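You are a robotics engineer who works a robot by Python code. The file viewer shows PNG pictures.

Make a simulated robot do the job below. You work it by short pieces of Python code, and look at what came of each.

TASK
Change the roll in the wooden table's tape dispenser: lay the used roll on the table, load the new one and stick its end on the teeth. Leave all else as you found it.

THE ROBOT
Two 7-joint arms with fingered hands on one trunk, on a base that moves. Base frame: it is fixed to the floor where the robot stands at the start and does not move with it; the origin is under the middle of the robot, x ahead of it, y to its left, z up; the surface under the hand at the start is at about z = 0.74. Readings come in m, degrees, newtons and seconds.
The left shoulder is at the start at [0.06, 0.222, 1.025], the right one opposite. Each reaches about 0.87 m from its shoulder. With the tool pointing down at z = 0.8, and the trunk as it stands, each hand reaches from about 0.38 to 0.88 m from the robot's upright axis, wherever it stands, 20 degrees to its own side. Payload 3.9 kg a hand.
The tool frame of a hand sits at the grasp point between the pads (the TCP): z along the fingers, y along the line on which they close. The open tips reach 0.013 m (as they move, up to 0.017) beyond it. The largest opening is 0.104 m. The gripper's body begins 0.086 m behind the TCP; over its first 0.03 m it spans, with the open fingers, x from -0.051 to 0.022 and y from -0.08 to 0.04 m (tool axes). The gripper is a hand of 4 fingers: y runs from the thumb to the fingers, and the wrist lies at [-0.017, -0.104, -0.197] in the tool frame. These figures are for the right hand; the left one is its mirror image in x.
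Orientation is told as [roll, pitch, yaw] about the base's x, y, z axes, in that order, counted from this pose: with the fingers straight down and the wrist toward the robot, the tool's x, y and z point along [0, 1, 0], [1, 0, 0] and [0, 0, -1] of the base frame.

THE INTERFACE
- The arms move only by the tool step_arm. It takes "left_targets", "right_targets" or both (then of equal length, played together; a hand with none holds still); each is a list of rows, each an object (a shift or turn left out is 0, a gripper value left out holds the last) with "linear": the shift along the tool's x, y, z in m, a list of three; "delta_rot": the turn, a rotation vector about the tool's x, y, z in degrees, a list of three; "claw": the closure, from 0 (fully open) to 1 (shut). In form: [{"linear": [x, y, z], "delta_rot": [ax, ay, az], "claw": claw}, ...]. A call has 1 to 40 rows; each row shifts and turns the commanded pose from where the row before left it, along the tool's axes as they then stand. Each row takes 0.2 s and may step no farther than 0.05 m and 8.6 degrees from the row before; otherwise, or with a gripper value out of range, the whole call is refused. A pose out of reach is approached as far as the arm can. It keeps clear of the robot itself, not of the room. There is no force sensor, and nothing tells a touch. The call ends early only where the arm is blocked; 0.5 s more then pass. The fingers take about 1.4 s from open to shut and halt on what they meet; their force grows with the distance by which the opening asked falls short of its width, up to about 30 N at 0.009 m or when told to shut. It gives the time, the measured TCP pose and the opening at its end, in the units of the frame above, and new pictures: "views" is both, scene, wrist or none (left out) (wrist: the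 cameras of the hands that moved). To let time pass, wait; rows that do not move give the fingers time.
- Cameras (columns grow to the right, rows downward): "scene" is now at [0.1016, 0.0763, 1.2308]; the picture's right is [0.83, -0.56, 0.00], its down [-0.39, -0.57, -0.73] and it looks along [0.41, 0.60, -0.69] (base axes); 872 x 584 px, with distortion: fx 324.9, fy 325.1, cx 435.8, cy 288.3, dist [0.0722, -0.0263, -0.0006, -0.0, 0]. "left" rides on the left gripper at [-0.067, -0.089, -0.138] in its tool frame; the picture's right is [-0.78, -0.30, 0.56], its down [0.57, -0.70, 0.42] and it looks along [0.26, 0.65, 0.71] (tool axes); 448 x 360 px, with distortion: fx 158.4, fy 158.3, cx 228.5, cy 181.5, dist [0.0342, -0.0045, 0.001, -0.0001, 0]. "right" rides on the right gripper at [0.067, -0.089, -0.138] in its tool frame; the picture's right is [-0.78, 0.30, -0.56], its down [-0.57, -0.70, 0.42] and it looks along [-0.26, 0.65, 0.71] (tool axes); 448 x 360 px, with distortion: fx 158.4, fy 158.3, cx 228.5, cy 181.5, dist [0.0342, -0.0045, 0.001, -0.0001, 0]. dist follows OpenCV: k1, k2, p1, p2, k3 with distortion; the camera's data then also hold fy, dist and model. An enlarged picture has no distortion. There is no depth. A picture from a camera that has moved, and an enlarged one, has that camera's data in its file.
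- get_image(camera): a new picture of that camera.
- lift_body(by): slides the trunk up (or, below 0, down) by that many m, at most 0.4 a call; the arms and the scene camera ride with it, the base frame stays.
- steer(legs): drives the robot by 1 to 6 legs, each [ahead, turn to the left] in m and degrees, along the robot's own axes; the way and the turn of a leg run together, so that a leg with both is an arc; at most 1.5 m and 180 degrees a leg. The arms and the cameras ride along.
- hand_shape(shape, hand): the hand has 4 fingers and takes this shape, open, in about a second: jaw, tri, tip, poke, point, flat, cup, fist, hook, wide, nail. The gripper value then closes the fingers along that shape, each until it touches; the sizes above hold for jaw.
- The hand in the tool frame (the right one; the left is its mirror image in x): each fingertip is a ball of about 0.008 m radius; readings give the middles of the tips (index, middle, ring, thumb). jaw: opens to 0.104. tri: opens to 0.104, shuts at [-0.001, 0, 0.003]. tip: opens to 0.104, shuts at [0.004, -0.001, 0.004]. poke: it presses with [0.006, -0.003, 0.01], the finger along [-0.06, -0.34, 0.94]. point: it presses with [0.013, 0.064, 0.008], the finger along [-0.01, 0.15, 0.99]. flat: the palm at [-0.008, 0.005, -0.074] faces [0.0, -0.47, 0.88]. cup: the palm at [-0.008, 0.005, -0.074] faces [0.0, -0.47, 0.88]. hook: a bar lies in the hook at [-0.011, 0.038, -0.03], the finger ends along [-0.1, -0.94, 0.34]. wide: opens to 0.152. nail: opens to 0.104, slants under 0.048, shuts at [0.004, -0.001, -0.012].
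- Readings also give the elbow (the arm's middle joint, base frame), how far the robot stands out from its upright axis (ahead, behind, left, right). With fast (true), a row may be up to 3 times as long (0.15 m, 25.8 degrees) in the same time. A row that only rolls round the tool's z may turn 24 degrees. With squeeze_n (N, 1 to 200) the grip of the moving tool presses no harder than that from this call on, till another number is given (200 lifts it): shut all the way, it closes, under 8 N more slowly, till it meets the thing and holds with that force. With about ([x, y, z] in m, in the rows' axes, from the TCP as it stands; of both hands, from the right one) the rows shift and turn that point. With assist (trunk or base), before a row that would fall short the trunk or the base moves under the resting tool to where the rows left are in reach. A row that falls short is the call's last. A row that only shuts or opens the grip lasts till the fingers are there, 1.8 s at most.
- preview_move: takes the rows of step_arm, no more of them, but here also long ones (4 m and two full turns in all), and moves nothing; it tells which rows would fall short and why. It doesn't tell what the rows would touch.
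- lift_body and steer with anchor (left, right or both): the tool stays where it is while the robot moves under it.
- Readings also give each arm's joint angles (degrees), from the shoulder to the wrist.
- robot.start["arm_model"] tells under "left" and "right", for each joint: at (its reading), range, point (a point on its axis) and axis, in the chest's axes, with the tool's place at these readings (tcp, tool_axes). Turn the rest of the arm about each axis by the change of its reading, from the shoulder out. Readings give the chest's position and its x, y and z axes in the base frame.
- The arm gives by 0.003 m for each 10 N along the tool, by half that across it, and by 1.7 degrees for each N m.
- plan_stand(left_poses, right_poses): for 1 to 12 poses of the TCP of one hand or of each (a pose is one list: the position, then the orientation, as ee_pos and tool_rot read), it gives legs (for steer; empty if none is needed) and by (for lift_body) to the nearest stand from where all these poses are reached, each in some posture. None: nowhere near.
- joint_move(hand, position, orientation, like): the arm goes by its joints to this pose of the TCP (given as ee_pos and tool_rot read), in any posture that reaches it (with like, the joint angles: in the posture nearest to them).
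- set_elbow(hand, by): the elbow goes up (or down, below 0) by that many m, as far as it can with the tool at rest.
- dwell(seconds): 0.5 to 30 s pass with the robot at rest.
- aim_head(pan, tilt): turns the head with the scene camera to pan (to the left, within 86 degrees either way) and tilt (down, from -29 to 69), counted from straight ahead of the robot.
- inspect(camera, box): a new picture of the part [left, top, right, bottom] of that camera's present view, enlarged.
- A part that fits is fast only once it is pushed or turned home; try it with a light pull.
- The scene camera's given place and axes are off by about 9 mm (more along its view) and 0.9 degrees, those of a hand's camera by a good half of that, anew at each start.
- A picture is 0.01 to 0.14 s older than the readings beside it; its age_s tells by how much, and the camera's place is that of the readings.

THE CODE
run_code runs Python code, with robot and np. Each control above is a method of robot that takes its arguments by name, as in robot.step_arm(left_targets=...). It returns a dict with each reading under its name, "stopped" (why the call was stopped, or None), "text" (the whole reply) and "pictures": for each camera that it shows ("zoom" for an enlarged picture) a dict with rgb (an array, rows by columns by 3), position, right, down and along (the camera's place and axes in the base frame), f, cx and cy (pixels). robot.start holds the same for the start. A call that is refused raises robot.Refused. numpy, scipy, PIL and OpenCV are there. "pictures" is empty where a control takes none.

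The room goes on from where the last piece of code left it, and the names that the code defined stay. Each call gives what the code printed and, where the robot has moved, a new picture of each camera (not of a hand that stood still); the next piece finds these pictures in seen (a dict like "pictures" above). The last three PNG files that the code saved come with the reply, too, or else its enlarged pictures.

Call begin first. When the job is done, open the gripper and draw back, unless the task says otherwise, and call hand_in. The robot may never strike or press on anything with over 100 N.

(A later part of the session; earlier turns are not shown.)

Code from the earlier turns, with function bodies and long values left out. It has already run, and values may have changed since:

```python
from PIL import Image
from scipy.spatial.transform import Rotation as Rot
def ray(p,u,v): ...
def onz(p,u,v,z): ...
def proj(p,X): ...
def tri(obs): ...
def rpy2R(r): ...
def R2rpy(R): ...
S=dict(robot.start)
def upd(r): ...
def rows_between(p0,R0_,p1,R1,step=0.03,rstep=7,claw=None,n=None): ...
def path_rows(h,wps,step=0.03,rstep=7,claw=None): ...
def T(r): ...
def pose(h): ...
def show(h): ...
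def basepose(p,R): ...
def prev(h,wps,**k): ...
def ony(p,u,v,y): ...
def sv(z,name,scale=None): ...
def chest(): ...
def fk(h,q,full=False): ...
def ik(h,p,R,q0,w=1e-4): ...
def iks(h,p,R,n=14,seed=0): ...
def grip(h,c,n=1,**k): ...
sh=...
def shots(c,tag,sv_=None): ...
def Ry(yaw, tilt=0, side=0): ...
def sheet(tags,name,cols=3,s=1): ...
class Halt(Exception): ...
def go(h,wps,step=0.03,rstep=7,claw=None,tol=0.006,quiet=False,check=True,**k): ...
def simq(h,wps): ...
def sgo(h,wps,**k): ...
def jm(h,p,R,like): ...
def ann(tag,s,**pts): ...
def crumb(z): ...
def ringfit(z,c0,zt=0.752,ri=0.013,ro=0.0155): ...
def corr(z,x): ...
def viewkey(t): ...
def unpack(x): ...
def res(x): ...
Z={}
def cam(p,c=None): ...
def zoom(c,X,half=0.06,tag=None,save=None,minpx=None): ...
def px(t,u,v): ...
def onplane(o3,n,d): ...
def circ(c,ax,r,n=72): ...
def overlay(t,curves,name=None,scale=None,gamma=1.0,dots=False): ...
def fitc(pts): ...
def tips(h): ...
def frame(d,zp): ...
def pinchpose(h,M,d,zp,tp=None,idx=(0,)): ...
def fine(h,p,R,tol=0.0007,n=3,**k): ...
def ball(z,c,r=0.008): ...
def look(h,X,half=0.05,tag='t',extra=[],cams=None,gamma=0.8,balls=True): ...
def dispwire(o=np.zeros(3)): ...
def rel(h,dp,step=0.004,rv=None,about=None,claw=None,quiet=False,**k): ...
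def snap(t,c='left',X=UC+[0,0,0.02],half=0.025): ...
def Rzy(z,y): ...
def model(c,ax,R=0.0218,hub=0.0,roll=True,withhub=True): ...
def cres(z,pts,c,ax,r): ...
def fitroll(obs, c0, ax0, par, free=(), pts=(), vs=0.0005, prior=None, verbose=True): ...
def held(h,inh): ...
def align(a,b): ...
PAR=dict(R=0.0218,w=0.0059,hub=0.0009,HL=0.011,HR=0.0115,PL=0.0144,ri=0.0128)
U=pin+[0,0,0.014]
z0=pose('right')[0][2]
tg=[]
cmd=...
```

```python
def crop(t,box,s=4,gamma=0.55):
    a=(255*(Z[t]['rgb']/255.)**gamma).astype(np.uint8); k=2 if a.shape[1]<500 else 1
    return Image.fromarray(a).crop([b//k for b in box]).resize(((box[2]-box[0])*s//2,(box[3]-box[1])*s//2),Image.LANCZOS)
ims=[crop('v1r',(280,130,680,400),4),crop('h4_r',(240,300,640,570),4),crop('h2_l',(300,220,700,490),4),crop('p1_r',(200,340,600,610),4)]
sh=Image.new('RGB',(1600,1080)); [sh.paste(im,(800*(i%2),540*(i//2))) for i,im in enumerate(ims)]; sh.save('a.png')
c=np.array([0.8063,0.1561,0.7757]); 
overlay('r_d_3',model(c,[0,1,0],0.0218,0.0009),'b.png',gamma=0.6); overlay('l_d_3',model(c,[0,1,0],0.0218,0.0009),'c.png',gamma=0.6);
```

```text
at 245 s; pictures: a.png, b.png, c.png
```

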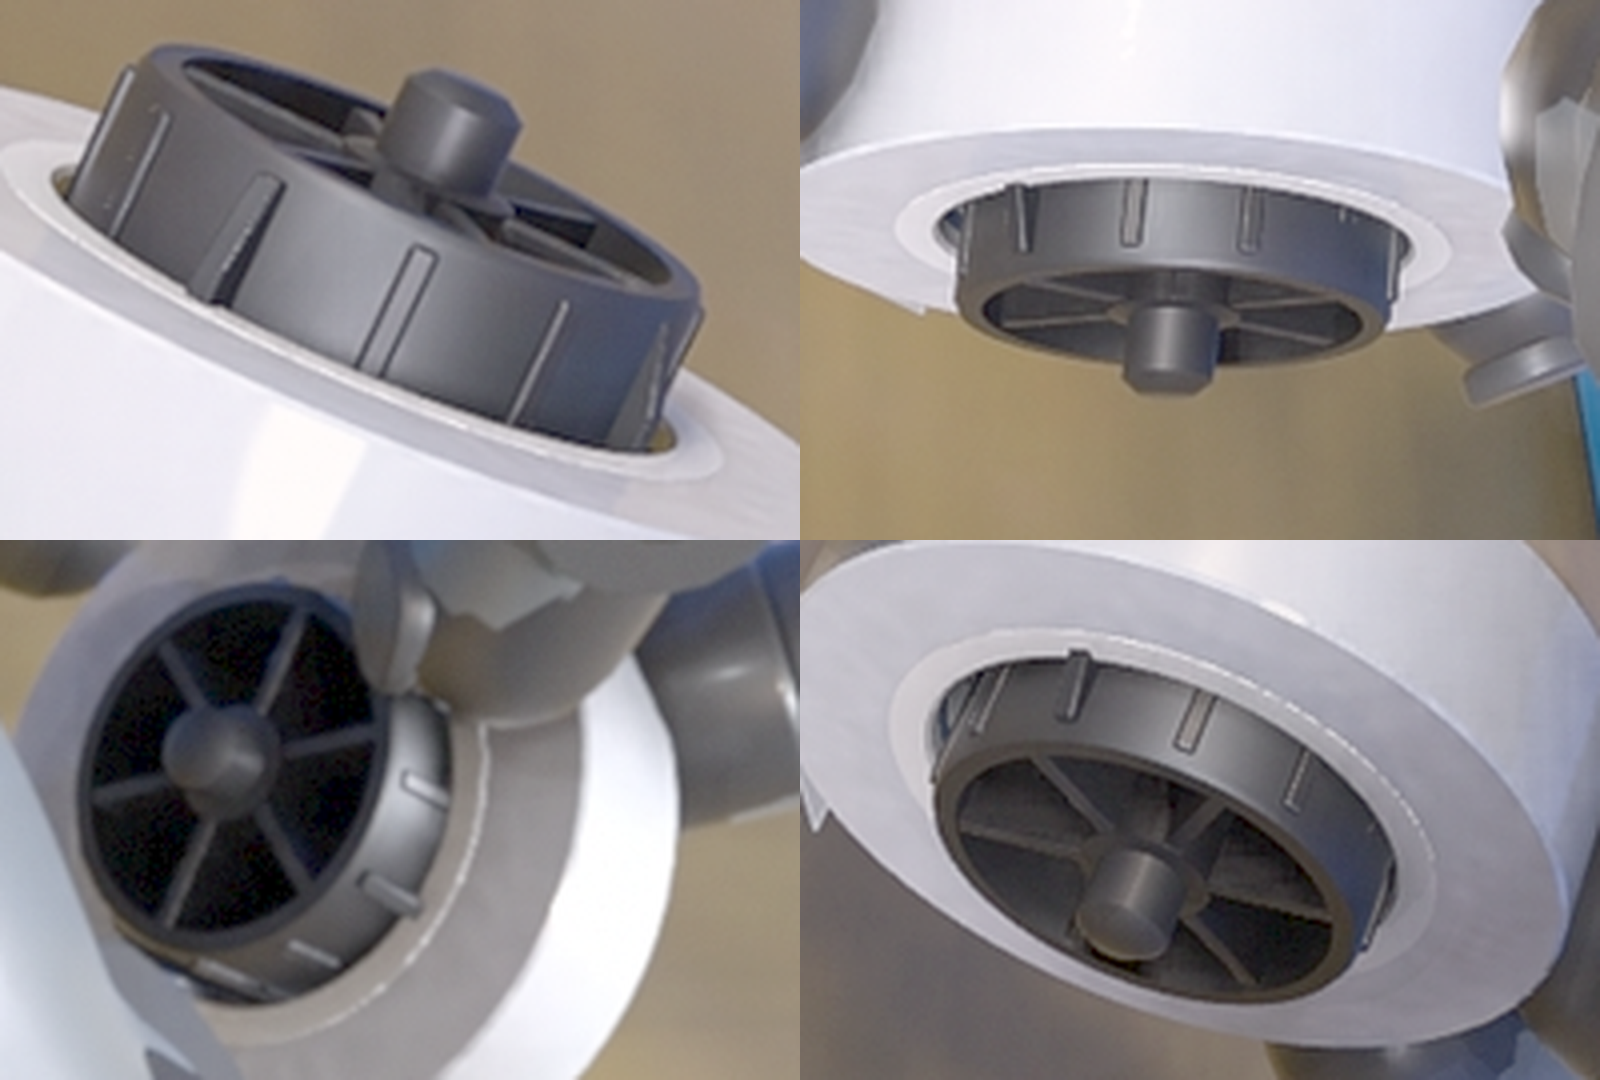

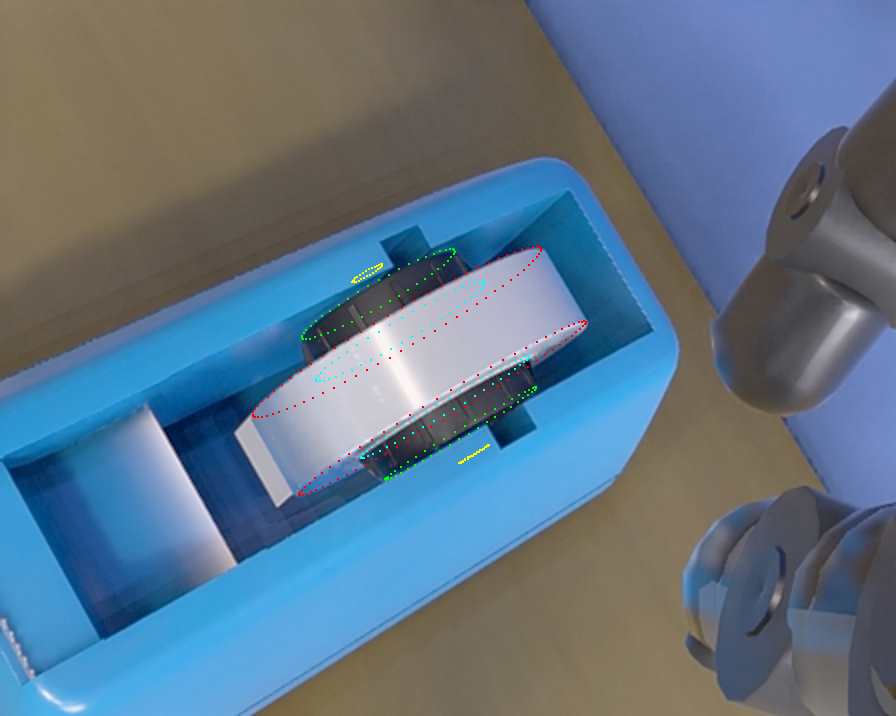

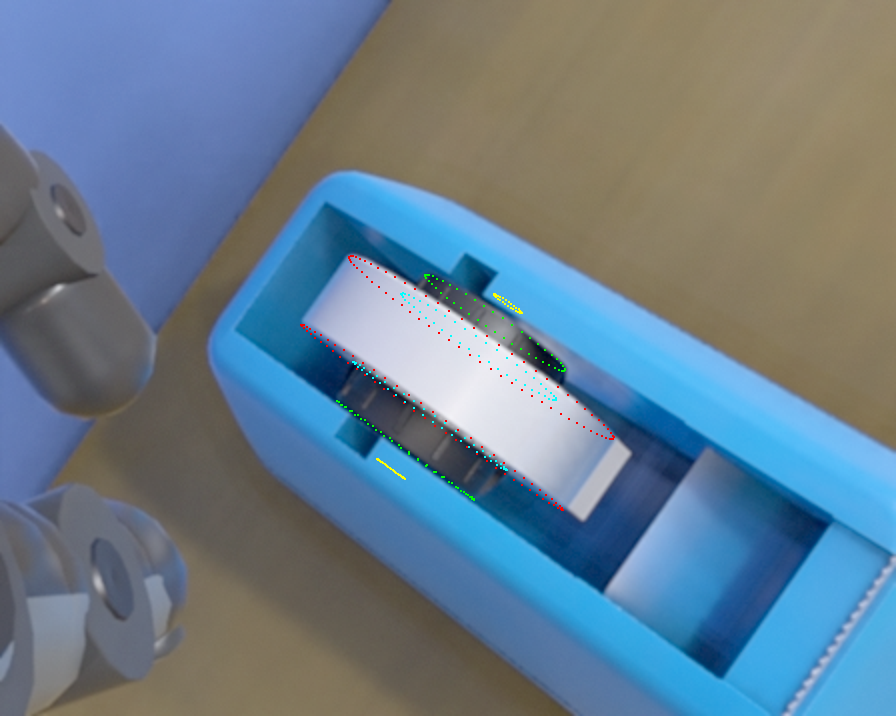

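```python
def rel(h,dp,step=0.004,rv=None,about=None,claw=None,quiet=False,**k):
    p,R=pose(h); p1=p+np.array(dp,float); R1=R
    if rv is not None:
        Q=Rot.from_rotvec(np.radians(rv)).as_matrix(); R1=Q@R
        if about is not None: p1=p1+np.array(about)+Q@(p-np.array(about))-p
    return go(h,[(p1,R1)],step=step,claw=claw,quiet=quiet,check=False,tol=0.03,**k)
grip('right',0.76); grip('right',0.70); print(S['right_finger_gap'],S['right_fingertips'])
rel('right',[0,0,-0.0015],step=0.001); print(S['right_finger_gap'],S['right_fingertips'])
look('right',U,0.035,tag='w4',extra=[],cams=['right','left','scene'],balls=False)
```

```text
0.0315 [[0.0097, 0.0228, 0.0039], [-0.0114, 0.0238, 0.0046], [-0.0298, -0.0077, -0.0543], [-0.0007, -0.0252, 0.0027]]
right pos [0.6466 0.0212 0.7674] rpy [ 0.3  0.  61.1] gap 0.0315 q [28.8, 47.9, -47.1, 116.3, 55.0, -57.9, -2.1] elbow [ 0.3644 -0.3273  0.9536] t 247.5
0.0315 [[0.0097, 0.0228, 0.0039], [-0.0114, 0.0238, 0.0046], [-0.0306, -0.007, -0.0544], [-0.0007, -0.0252, 0.0027]]
at 248 s; pictures: scene, right, a.png, b.png, c.png
```

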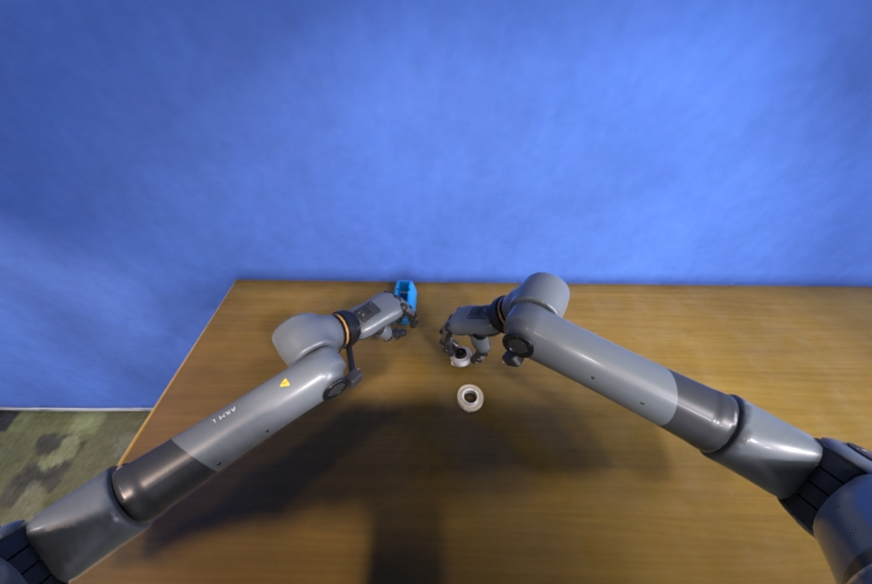

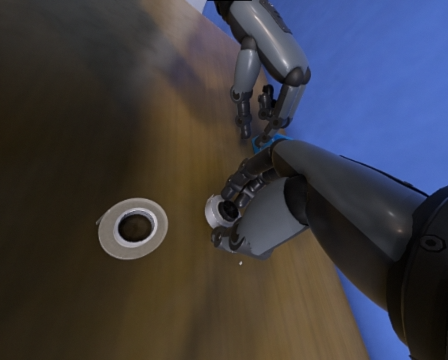

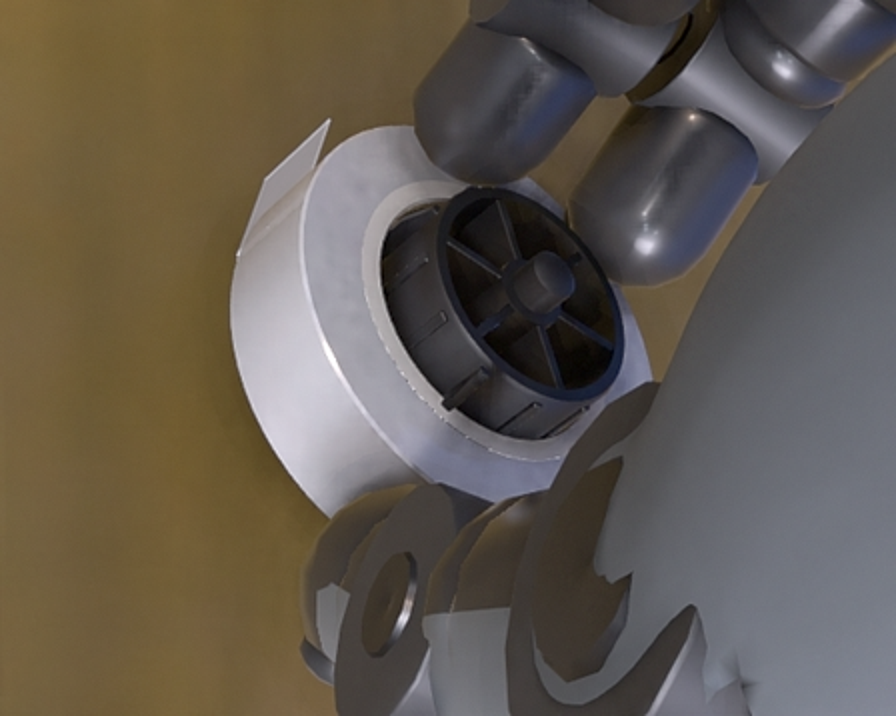

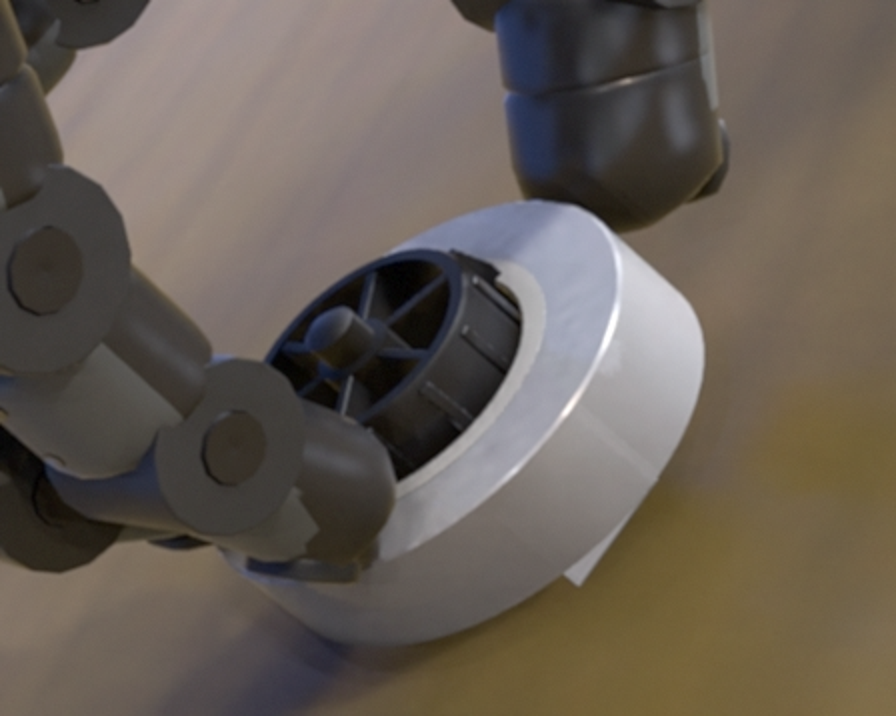

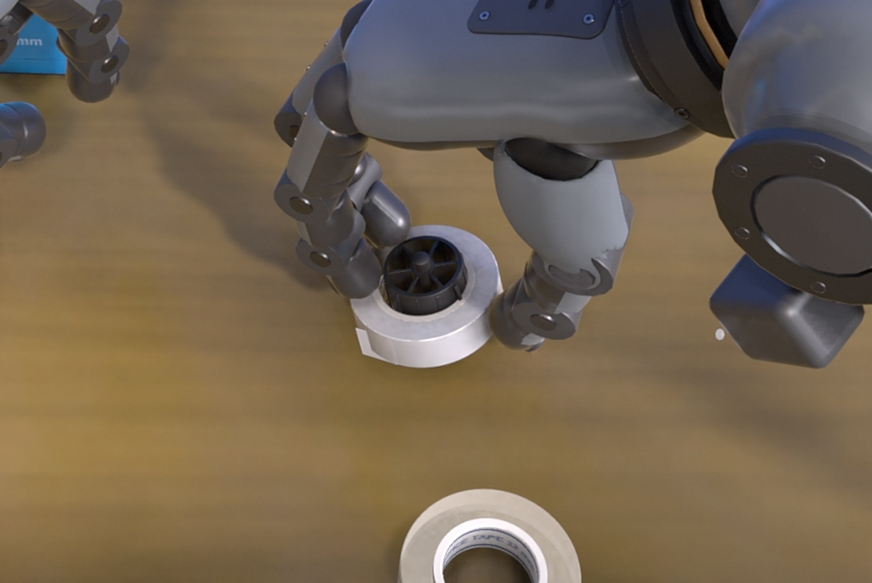

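```python
rel('right',[0,0,0.025],step=0.005)
zoom('right',U,0.035,'y0r','a.png'); zoom('left',U,0.03,'y0l','b.png'); zoom('scene',U,0.03,'y0s','c.png');
```

```text
right pos [0.6474 0.0213 0.7918] rpy [ 0.3  0.  61.1] gap 0.0315 q [30.2, 48.9, -45.5, 118.5, 56.7, -60.3, -0.8] elbow [ 0.3669 -0.3318  0.9594] t 248.9
at 249 s; pictures: scene, right, a.png, b.png, c.png
```

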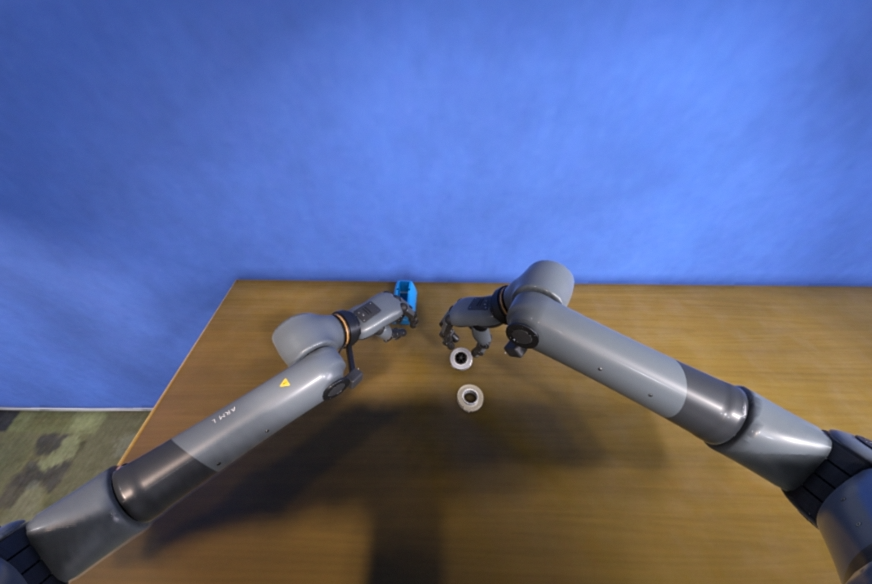

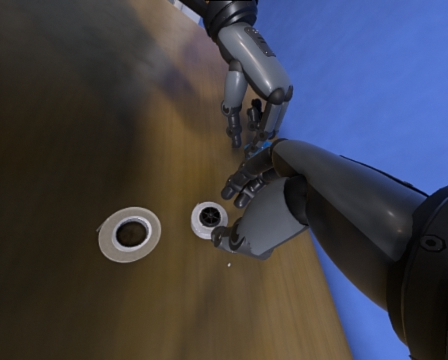

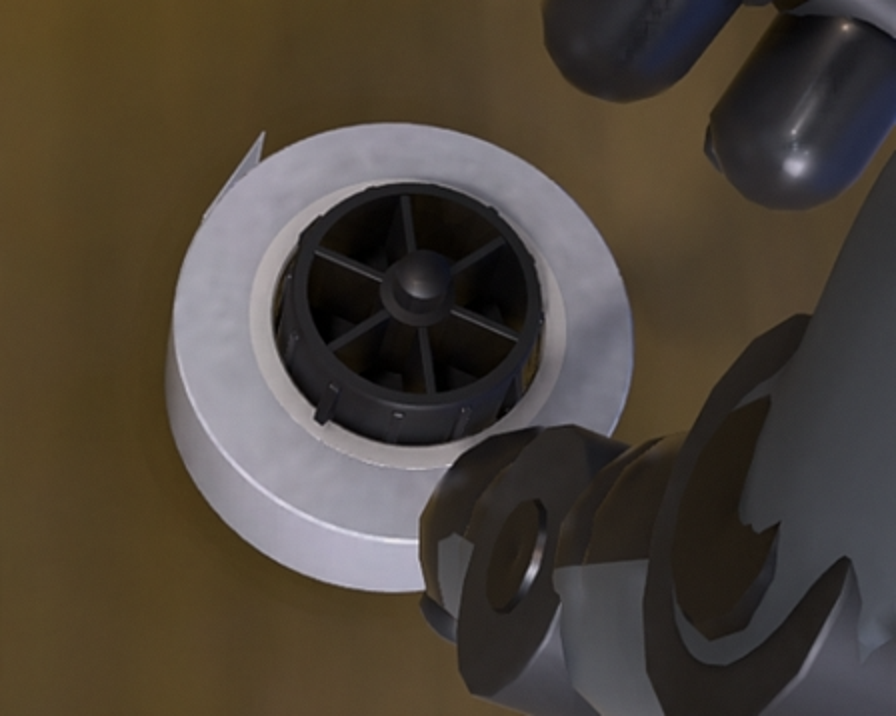

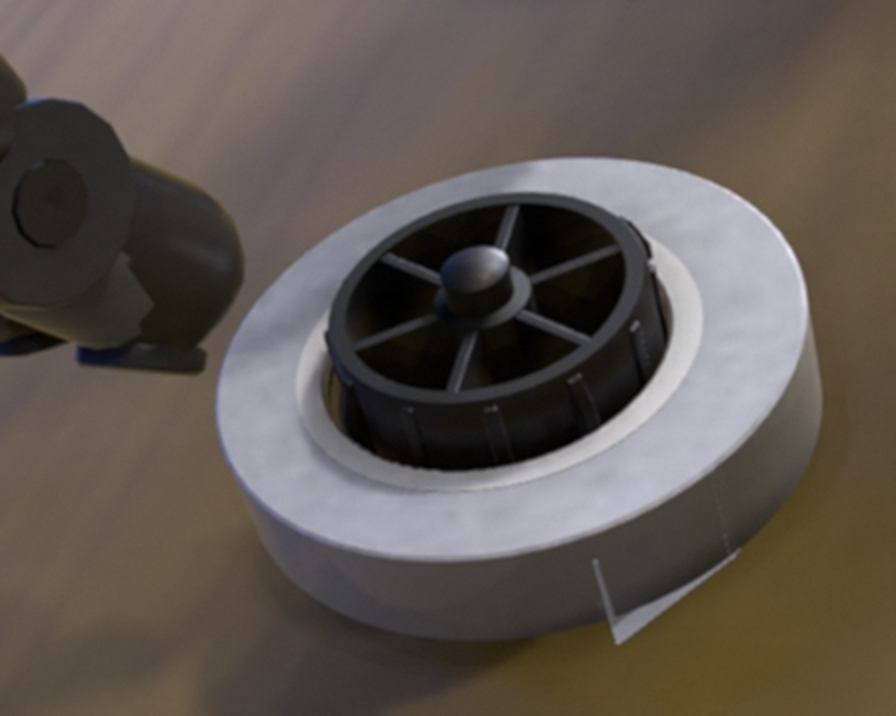

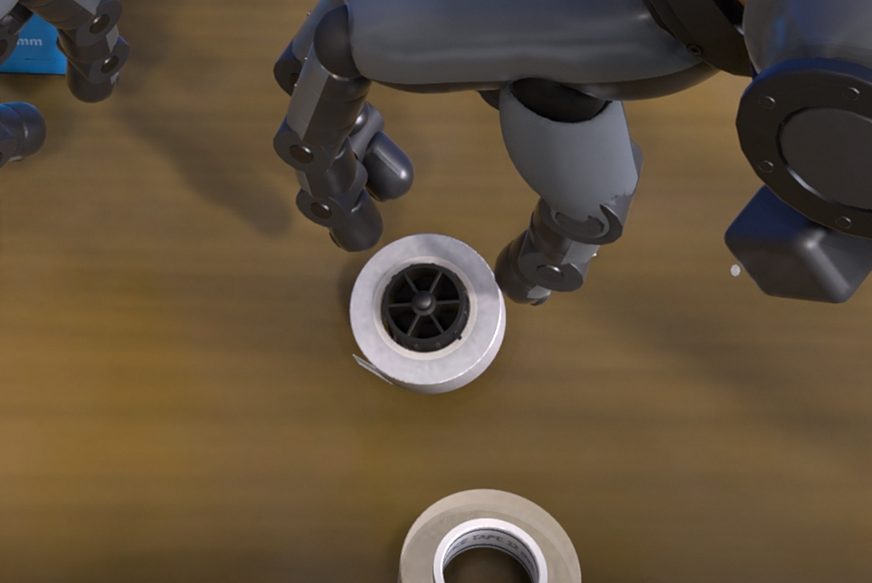

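```python
obs=[('y0r','w','R',[(173,320),(195,235),(260,163),(390,123),(500,148),(590,220),(632,330),(622,405),(400,539),(300,514),(210,435)]),
('y0r','-w','R',[(170,410),(210,505),(290,568),(390,592)]),
('y0r','hub+HL','HR',[(410,183),(330,212),(295,285),(335,372),(420,403),(510,370),(541,300),(500,215)]),
('y0l','w','R',[(217,400),(260,300),(380,207),(570,157),(720,185),(800,265),(806,330),(740,445),(600,530),(450,559),(320,540),(245,485)]),
('y0l','-w','R',[(300,585),(400,630),(480,640),(780,505),(818,425)]),
('y0l','hub+HL','HR',[(330,330),(400,235),(520,193),(620,220),(645,270),(580,365),(450,404),(360,385)]),
('y0s','w','R',[(350,310),(375,255),(425,234),(480,260),(500,310),(480,360),(430,385),(375,365)])]
pts=[('y0r','hub+PL',(425,276)),('y0l','hub+PL',(475,267)),('y0s','hub+PL',(423,301))]
c3,ax3,pp=fitroll(obs,[0.644,0.025,0.754],[-0.25,0.25,1],PAR,('hub',),pts)
pin=c3+(pp['hub']-0.0144)*ax3; print('tilt',np.degrees(np.arccos(ax3[2])),'lower pin tip',pin)
grip('right',0.76); tp=np.array(S['right_fingertips']); print(S['right_finger_gap'],tp)
Rt=align(np.array([0,0,1.]),ax3)@Ry(61); cen=np.array([-0.001,(tp[:2,1].mean()+tp[3,1])/2+0.0002,0.0035])
pR_=c3+0.0139*ax3-Rt@cen
sgo('right',[(pR_+0.012*ax3,Rt)],step=0.01,rstep=4); fine('right',pR_+0.004*ax3,Rt)
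for q in tips('right')[[0,1,3]]: d=q-c3; print('axial',d@ax3,'radial',np.linalg.norm(d-(d@ax3)*ax3))
look('right',U,0.035,tag='w5',extra=model(c3,ax3,0.0218,0.001),cams=['right','left'],balls=True)
```

```text
c [0.6432 0.0258 0.7543] ax [-0.3102  0.217   0.9256] {'hub': np.float64(1.2)} rms 1.34 sd [0.34 0.42 0.39 0.2  0.18 0.11] {'y0l': array([ 0.2,  0.8, -0.2]), 'y0r': array([-0.2, -1.2,  0.2]), 'y0s': array([0. , 0.1, 0. ])}
tilt 22.243976321198982 lower pin tip [0.6473 0.0229 0.7421]
0.0251 [[ 0.0095  0.0193  0.004 ]
 [-0.011   0.0194  0.003 ]
 [-0.0306 -0.007  -0.0544]
 [ 0.0009 -0.0191  0.0008]]
right pos [0.6321 0.0336 0.7813] rpy [-22.3   2.2  60.5] gap 0.0259 q [26.9, 46.0, -57.5, 125.0, 19.4, -63.7, 8.9] elbow [ 0.3565 -0.3205  0.9392] t 251.5
right pos [0.6355 0.0321 0.773 ] rpy [-22.2   2.3  60.4] gap 0.0259 q [26.6, 45.8, -57.7, 123.8, 19.2, -62.5, 8.5] elbow [ 0.3535 -0.3193  0.9403] t 253.0
axial 0.017719647559508528 radial 0.023761981250875554
axial 0.018041595357679047 radial 0.022205604253686846
axial 0.018099017087729055 radial 0.02053939894509278
at 253 s; pictures: scene, right, a.png, b.png
```

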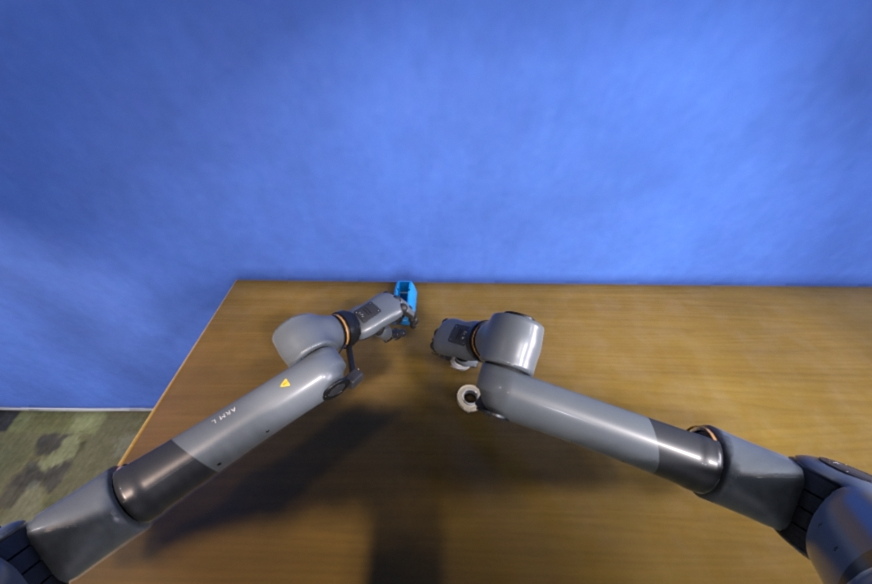

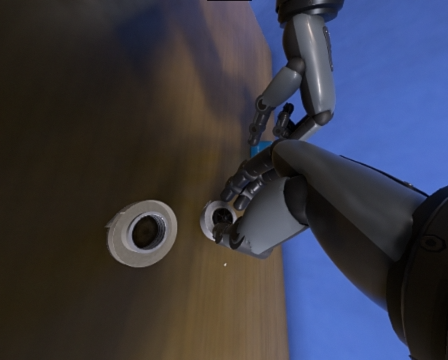

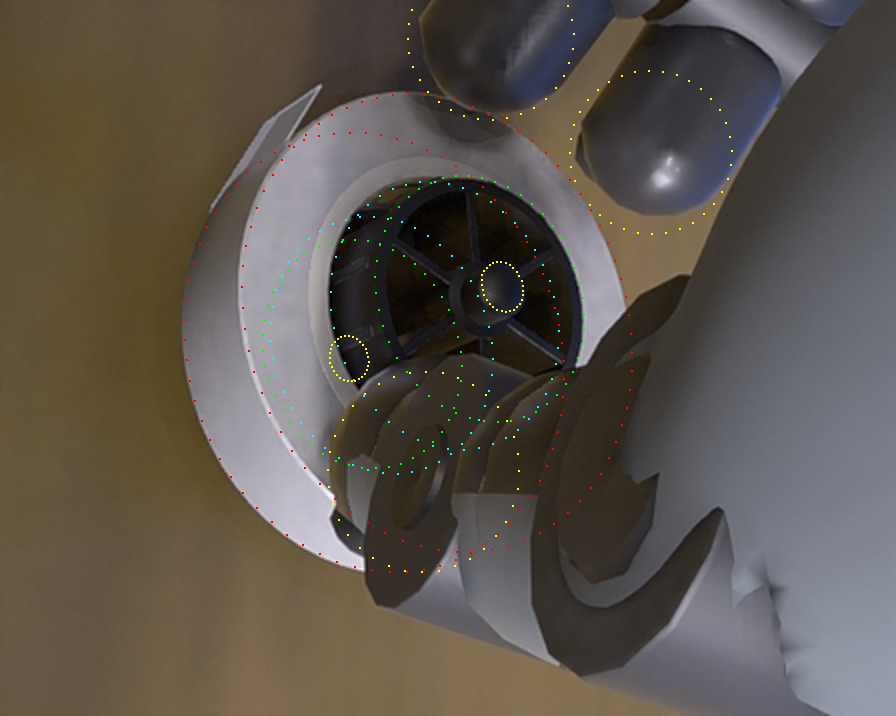

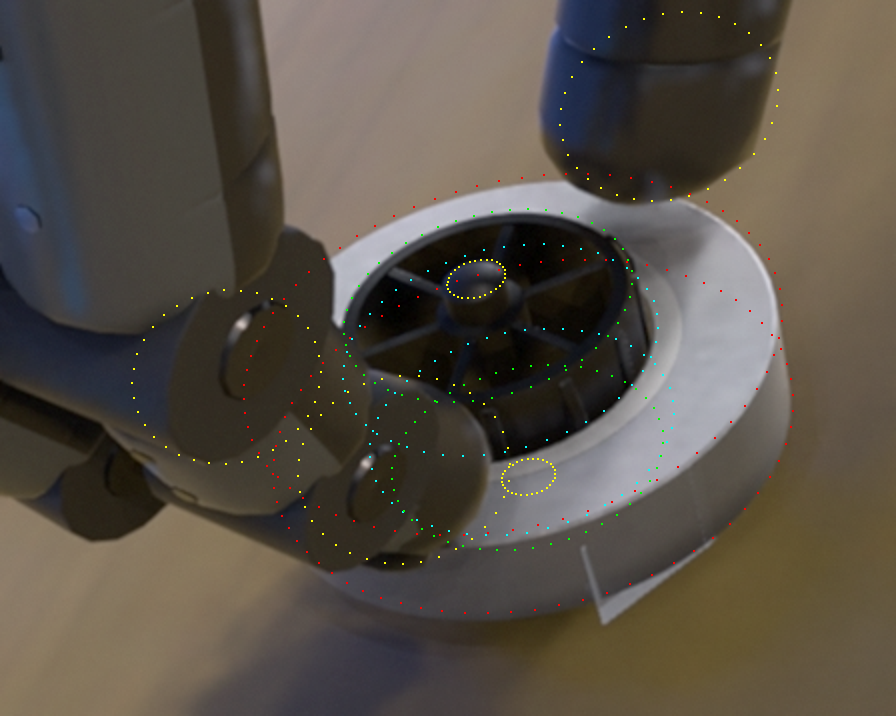

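```python
p,R=pose('right')
rel('right',-0.0045*ax3-0.0008*R[:,1],step=0.002)
rv=np.degrees(Rot.from_matrix(align(ax3,np.array([0,0,1.]))).as_rotvec())
for i in range(3): rel('right',[0,0,-0.0006],rv=rv/3,about=pin,rstep=2.5,quiet=i<2)
print(S['right_finger_gap'],S['right_fingertips'])
look('right',U,0.035,tag='w6',extra=[],cams=['right','left','scene'],balls=False)
```

```text
right pos [0.6363 0.0299 0.7704] rpy [-22.3   2.3  60.5] gap 0.0259 q [26.2, 46.1, -57.7, 123.5, 18.9, -61.9, 8.4] elbow [ 0.3513 -0.3229  0.9378] t 253.9
right pos [0.6448 0.0231 0.773 ] rpy [ 0.5 -0.4 61.3] gap 0.0258 q [30.1, 49.5, -48.5, 117.1, 56.0, -56.6, -1.0] elbow [ 0.3658 -0.3341  0.9654] t 257.0
0.0258 [[0.0093, 0.02, 0.0033], [-0.011, 0.0194, 0.003], [-0.0306, -0.007, -0.0544], [0.0004, -0.0213, 0.003]]
at 257 s; pictures: scene, right, a.png, b.png, c.png
```

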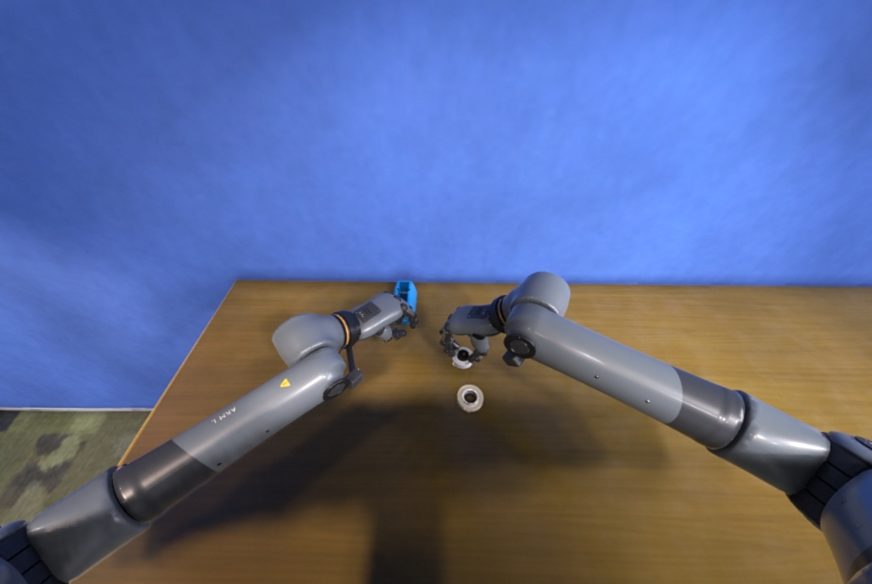

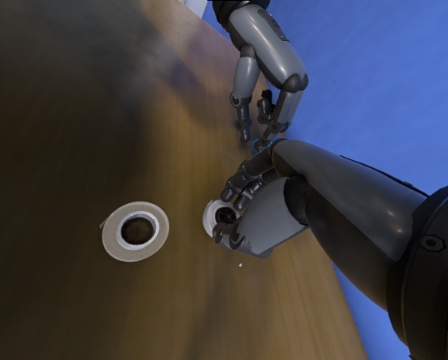

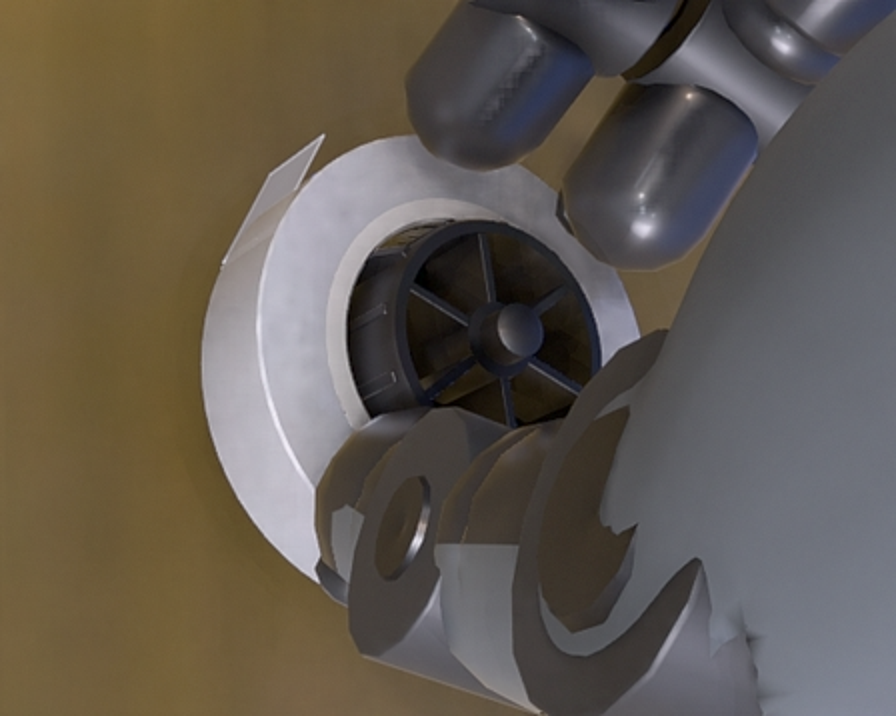

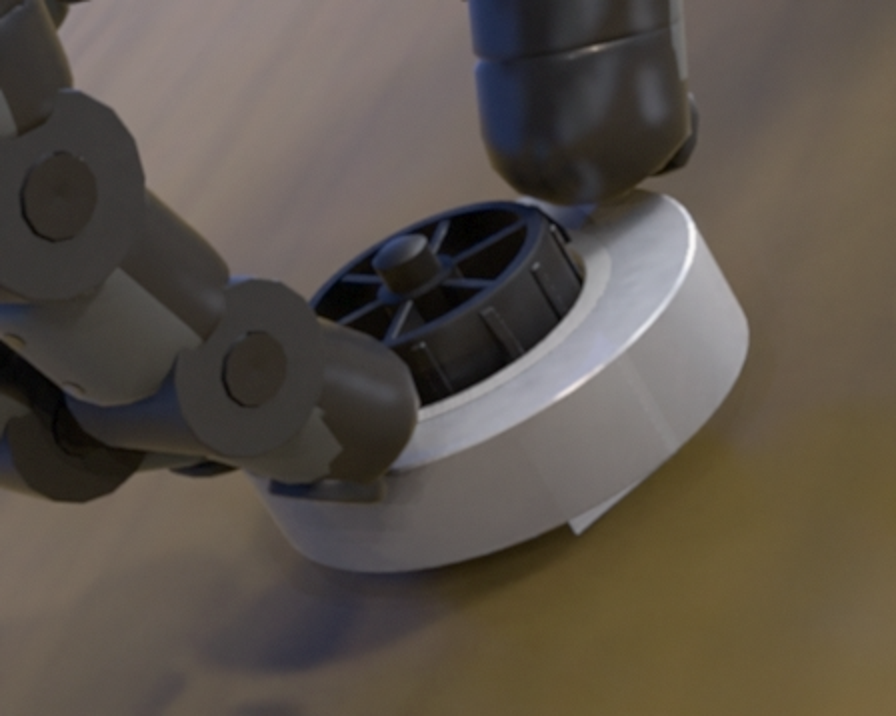

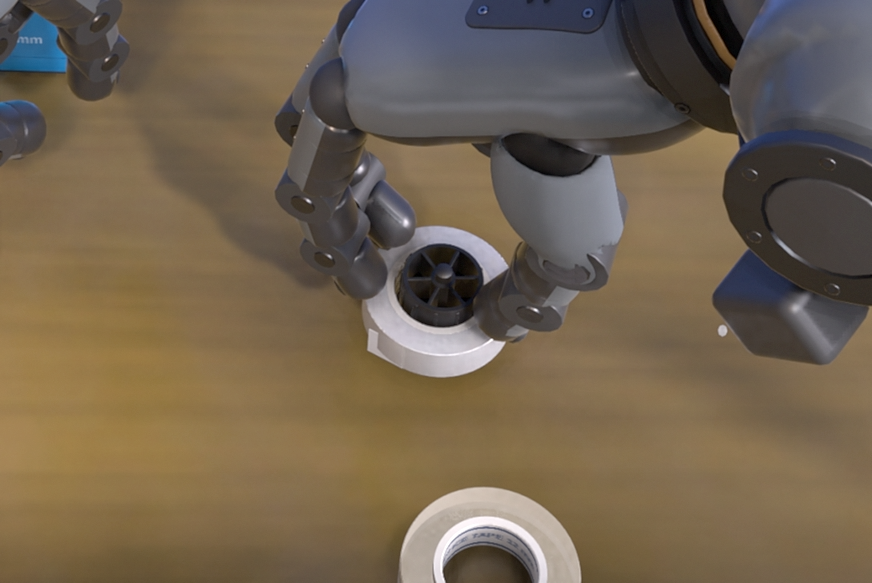

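```python
tg=[]; cmd=0.7700
for i in range(8):
    rel('right',[0,0,-0.0015],step=0.00075,quiet=True); cmd-=0.0015; p,R=pose('right')
    print(p,np.round(R2rpy(R),1),'force~',round((p[2]-cmd)/0.0003),S['right_finger_gap'],S['right_fingertips']); snap(f'e{i}','left',U,0.028)
    if p[2]<0.7685: break
sheet(tg,'a.png',4); zoom('right',U,0.03,None,'b.png');
```

```text
[0.6448 0.023  0.7726] [ 0.4 -0.4 61.3] force~ 14 0.026 [[0.0093, 0.02, 0.0033], [-0.0104, 0.0204, 0.0042], [-0.0306, -0.007, -0.0544], [0.0004, -0.0213, 0.003]]
[0.6451 0.0235 0.7726] [ 0.2 -0.4 61.3] force~ 19 0.0251 [[0.0093, 0.02, 0.0033], [-0.0104, 0.0204, 0.0042], [-0.0306, -0.007, -0.0544], [0.0004, -0.0213, 0.003]]
[0.6444 0.0247 0.7717] [ 0.2 -0.5 61.4] force~ 21 0.0246 [[0.0093, 0.02, 0.0033], [-0.011, 0.0206, 0.0028], [-0.0306, -0.007, -0.0544], [0.0004, -0.0213, 0.003]]
[0.6445 0.0249 0.7716] [ 0.  -0.5 61.3] force~ 25 0.0244 [[0.0093, 0.02, 0.0033], [-0.011, 0.0206, 0.0028], [-0.0306, -0.007, -0.0544], [0.0004, -0.0213, 0.003]]
[0.6464 0.0255 0.7705] [ 0.  -0.5 61.3] force~ 27 0.0273 [[0.0093, 0.02, 0.0033], [-0.0117, 0.0202, 0.004], [-0.0306, -0.007, -0.0544], [-0.0001, -0.0214, 0.0022]]
[0.6461 0.0259 0.7701] [ 0.1 -0.6 61.3] force~ 30 0.0248 [[0.0093, 0.02, 0.0033], [-0.0108, 0.0172, 0.0024], [-0.0297, -0.0062, -0.0588], [-0.0001, -0.0214, 0.0022]]
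[0.6456 0.0259 0.7703] [ 0.1 -0.6 61.3] force~ 36 0.0252 [[0.0094, 0.0193, 0.0038], [-0.0114, 0.0159, 0.0022], [-0.03, -0.0067, -0.0609], [-0.0001, -0.0214, 0.0022]]
[0.6456 0.026  0.7704] [ 0.  -0.8 61.4] force~ 41 0.0246 [[0.0094, 0.0193, 0.0038], [-0.0108, 0.0172, 0.0023], [-0.03, -0.0062, -0.0606], [-0.0001, -0.0214, 0.0022]]
at 265 s; pictures: scene, a.png, b.png
```

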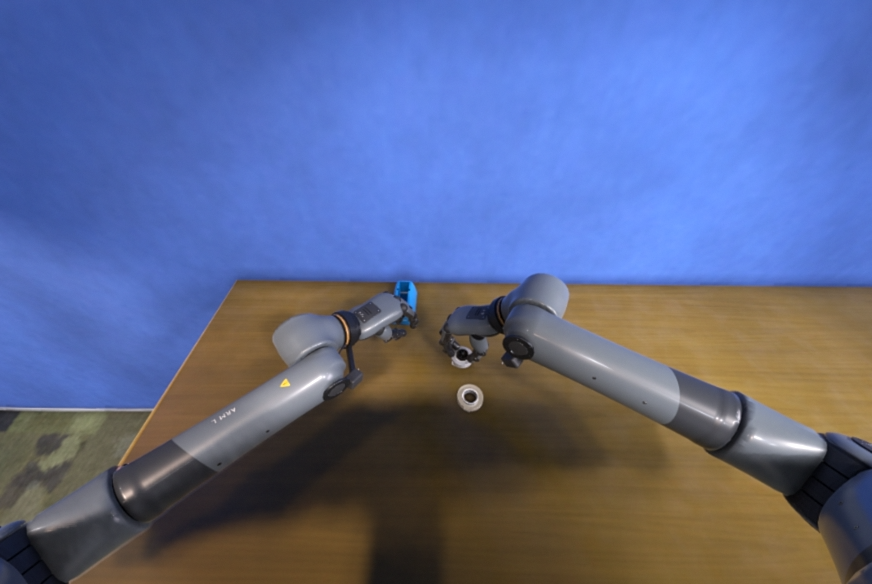

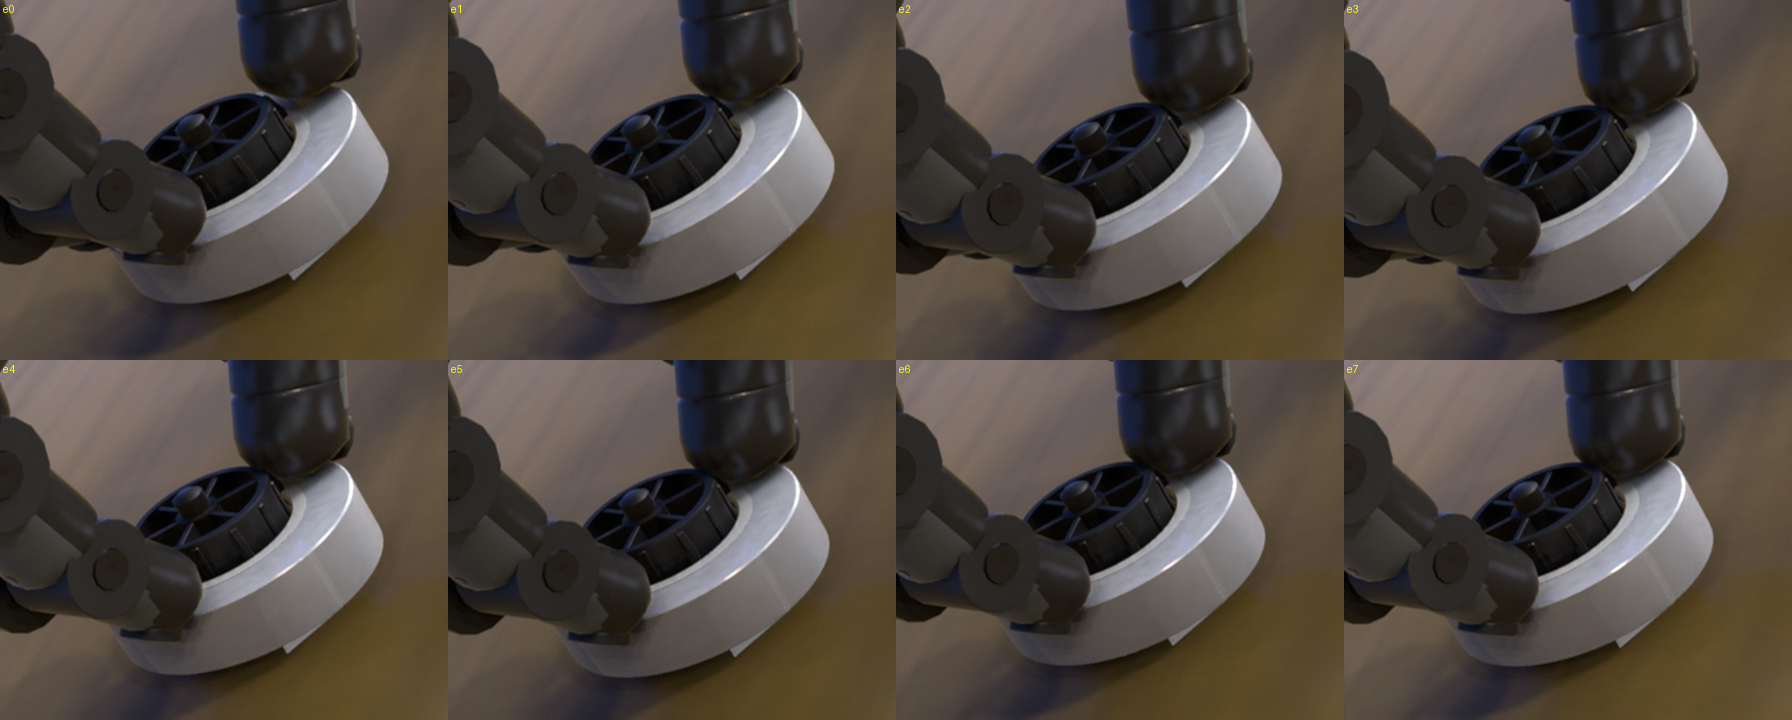

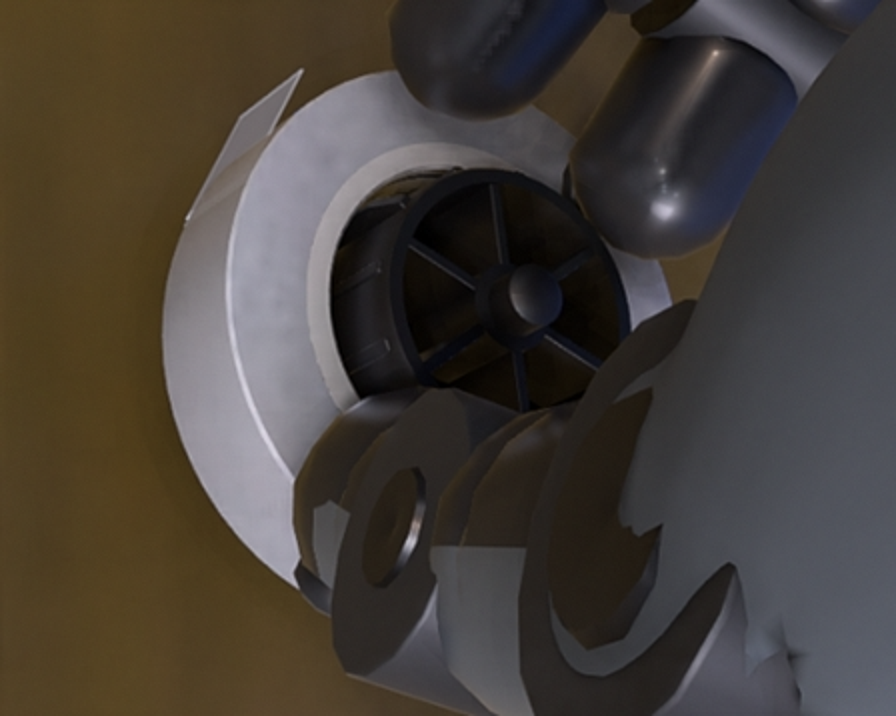

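```python
zoom('left',U,0.028,'e8'); 
a=crop('e0',(240,120,800,620),3,0.6); b=crop('e8',(240,120,800,620),3,0.6)
sh=Image.new('RGB',(1680,750)); sh.paste(a,(0,0)); sh.paste(b,(840,0)); sh.save('a.png'); zoom('scene',U,0.03,None,'b.png'); show('right'); print(S['chest position'],S['chest axes'],S['trunk travel left (down, up)'])
```

```text
right pos [0.6456 0.026  0.7704] rpy [ 0.  -0.8 61.4] gap 0.0246 q [29.9, 49.1, -48.7, 116.6, 55.3, -55.8, -1.3] elbow [ 0.3685 -0.3324  0.9607] t 264.7
[0.1021, 0.122, 1.1233] [[0.9421, 0.3352, 0.0018], [-0.3352, 0.9421, -0.0002], [-0.0018, -0.0004, 1.0]] [-0.575, 0.365]
at 265 s; pictures: a.png, b.png
```

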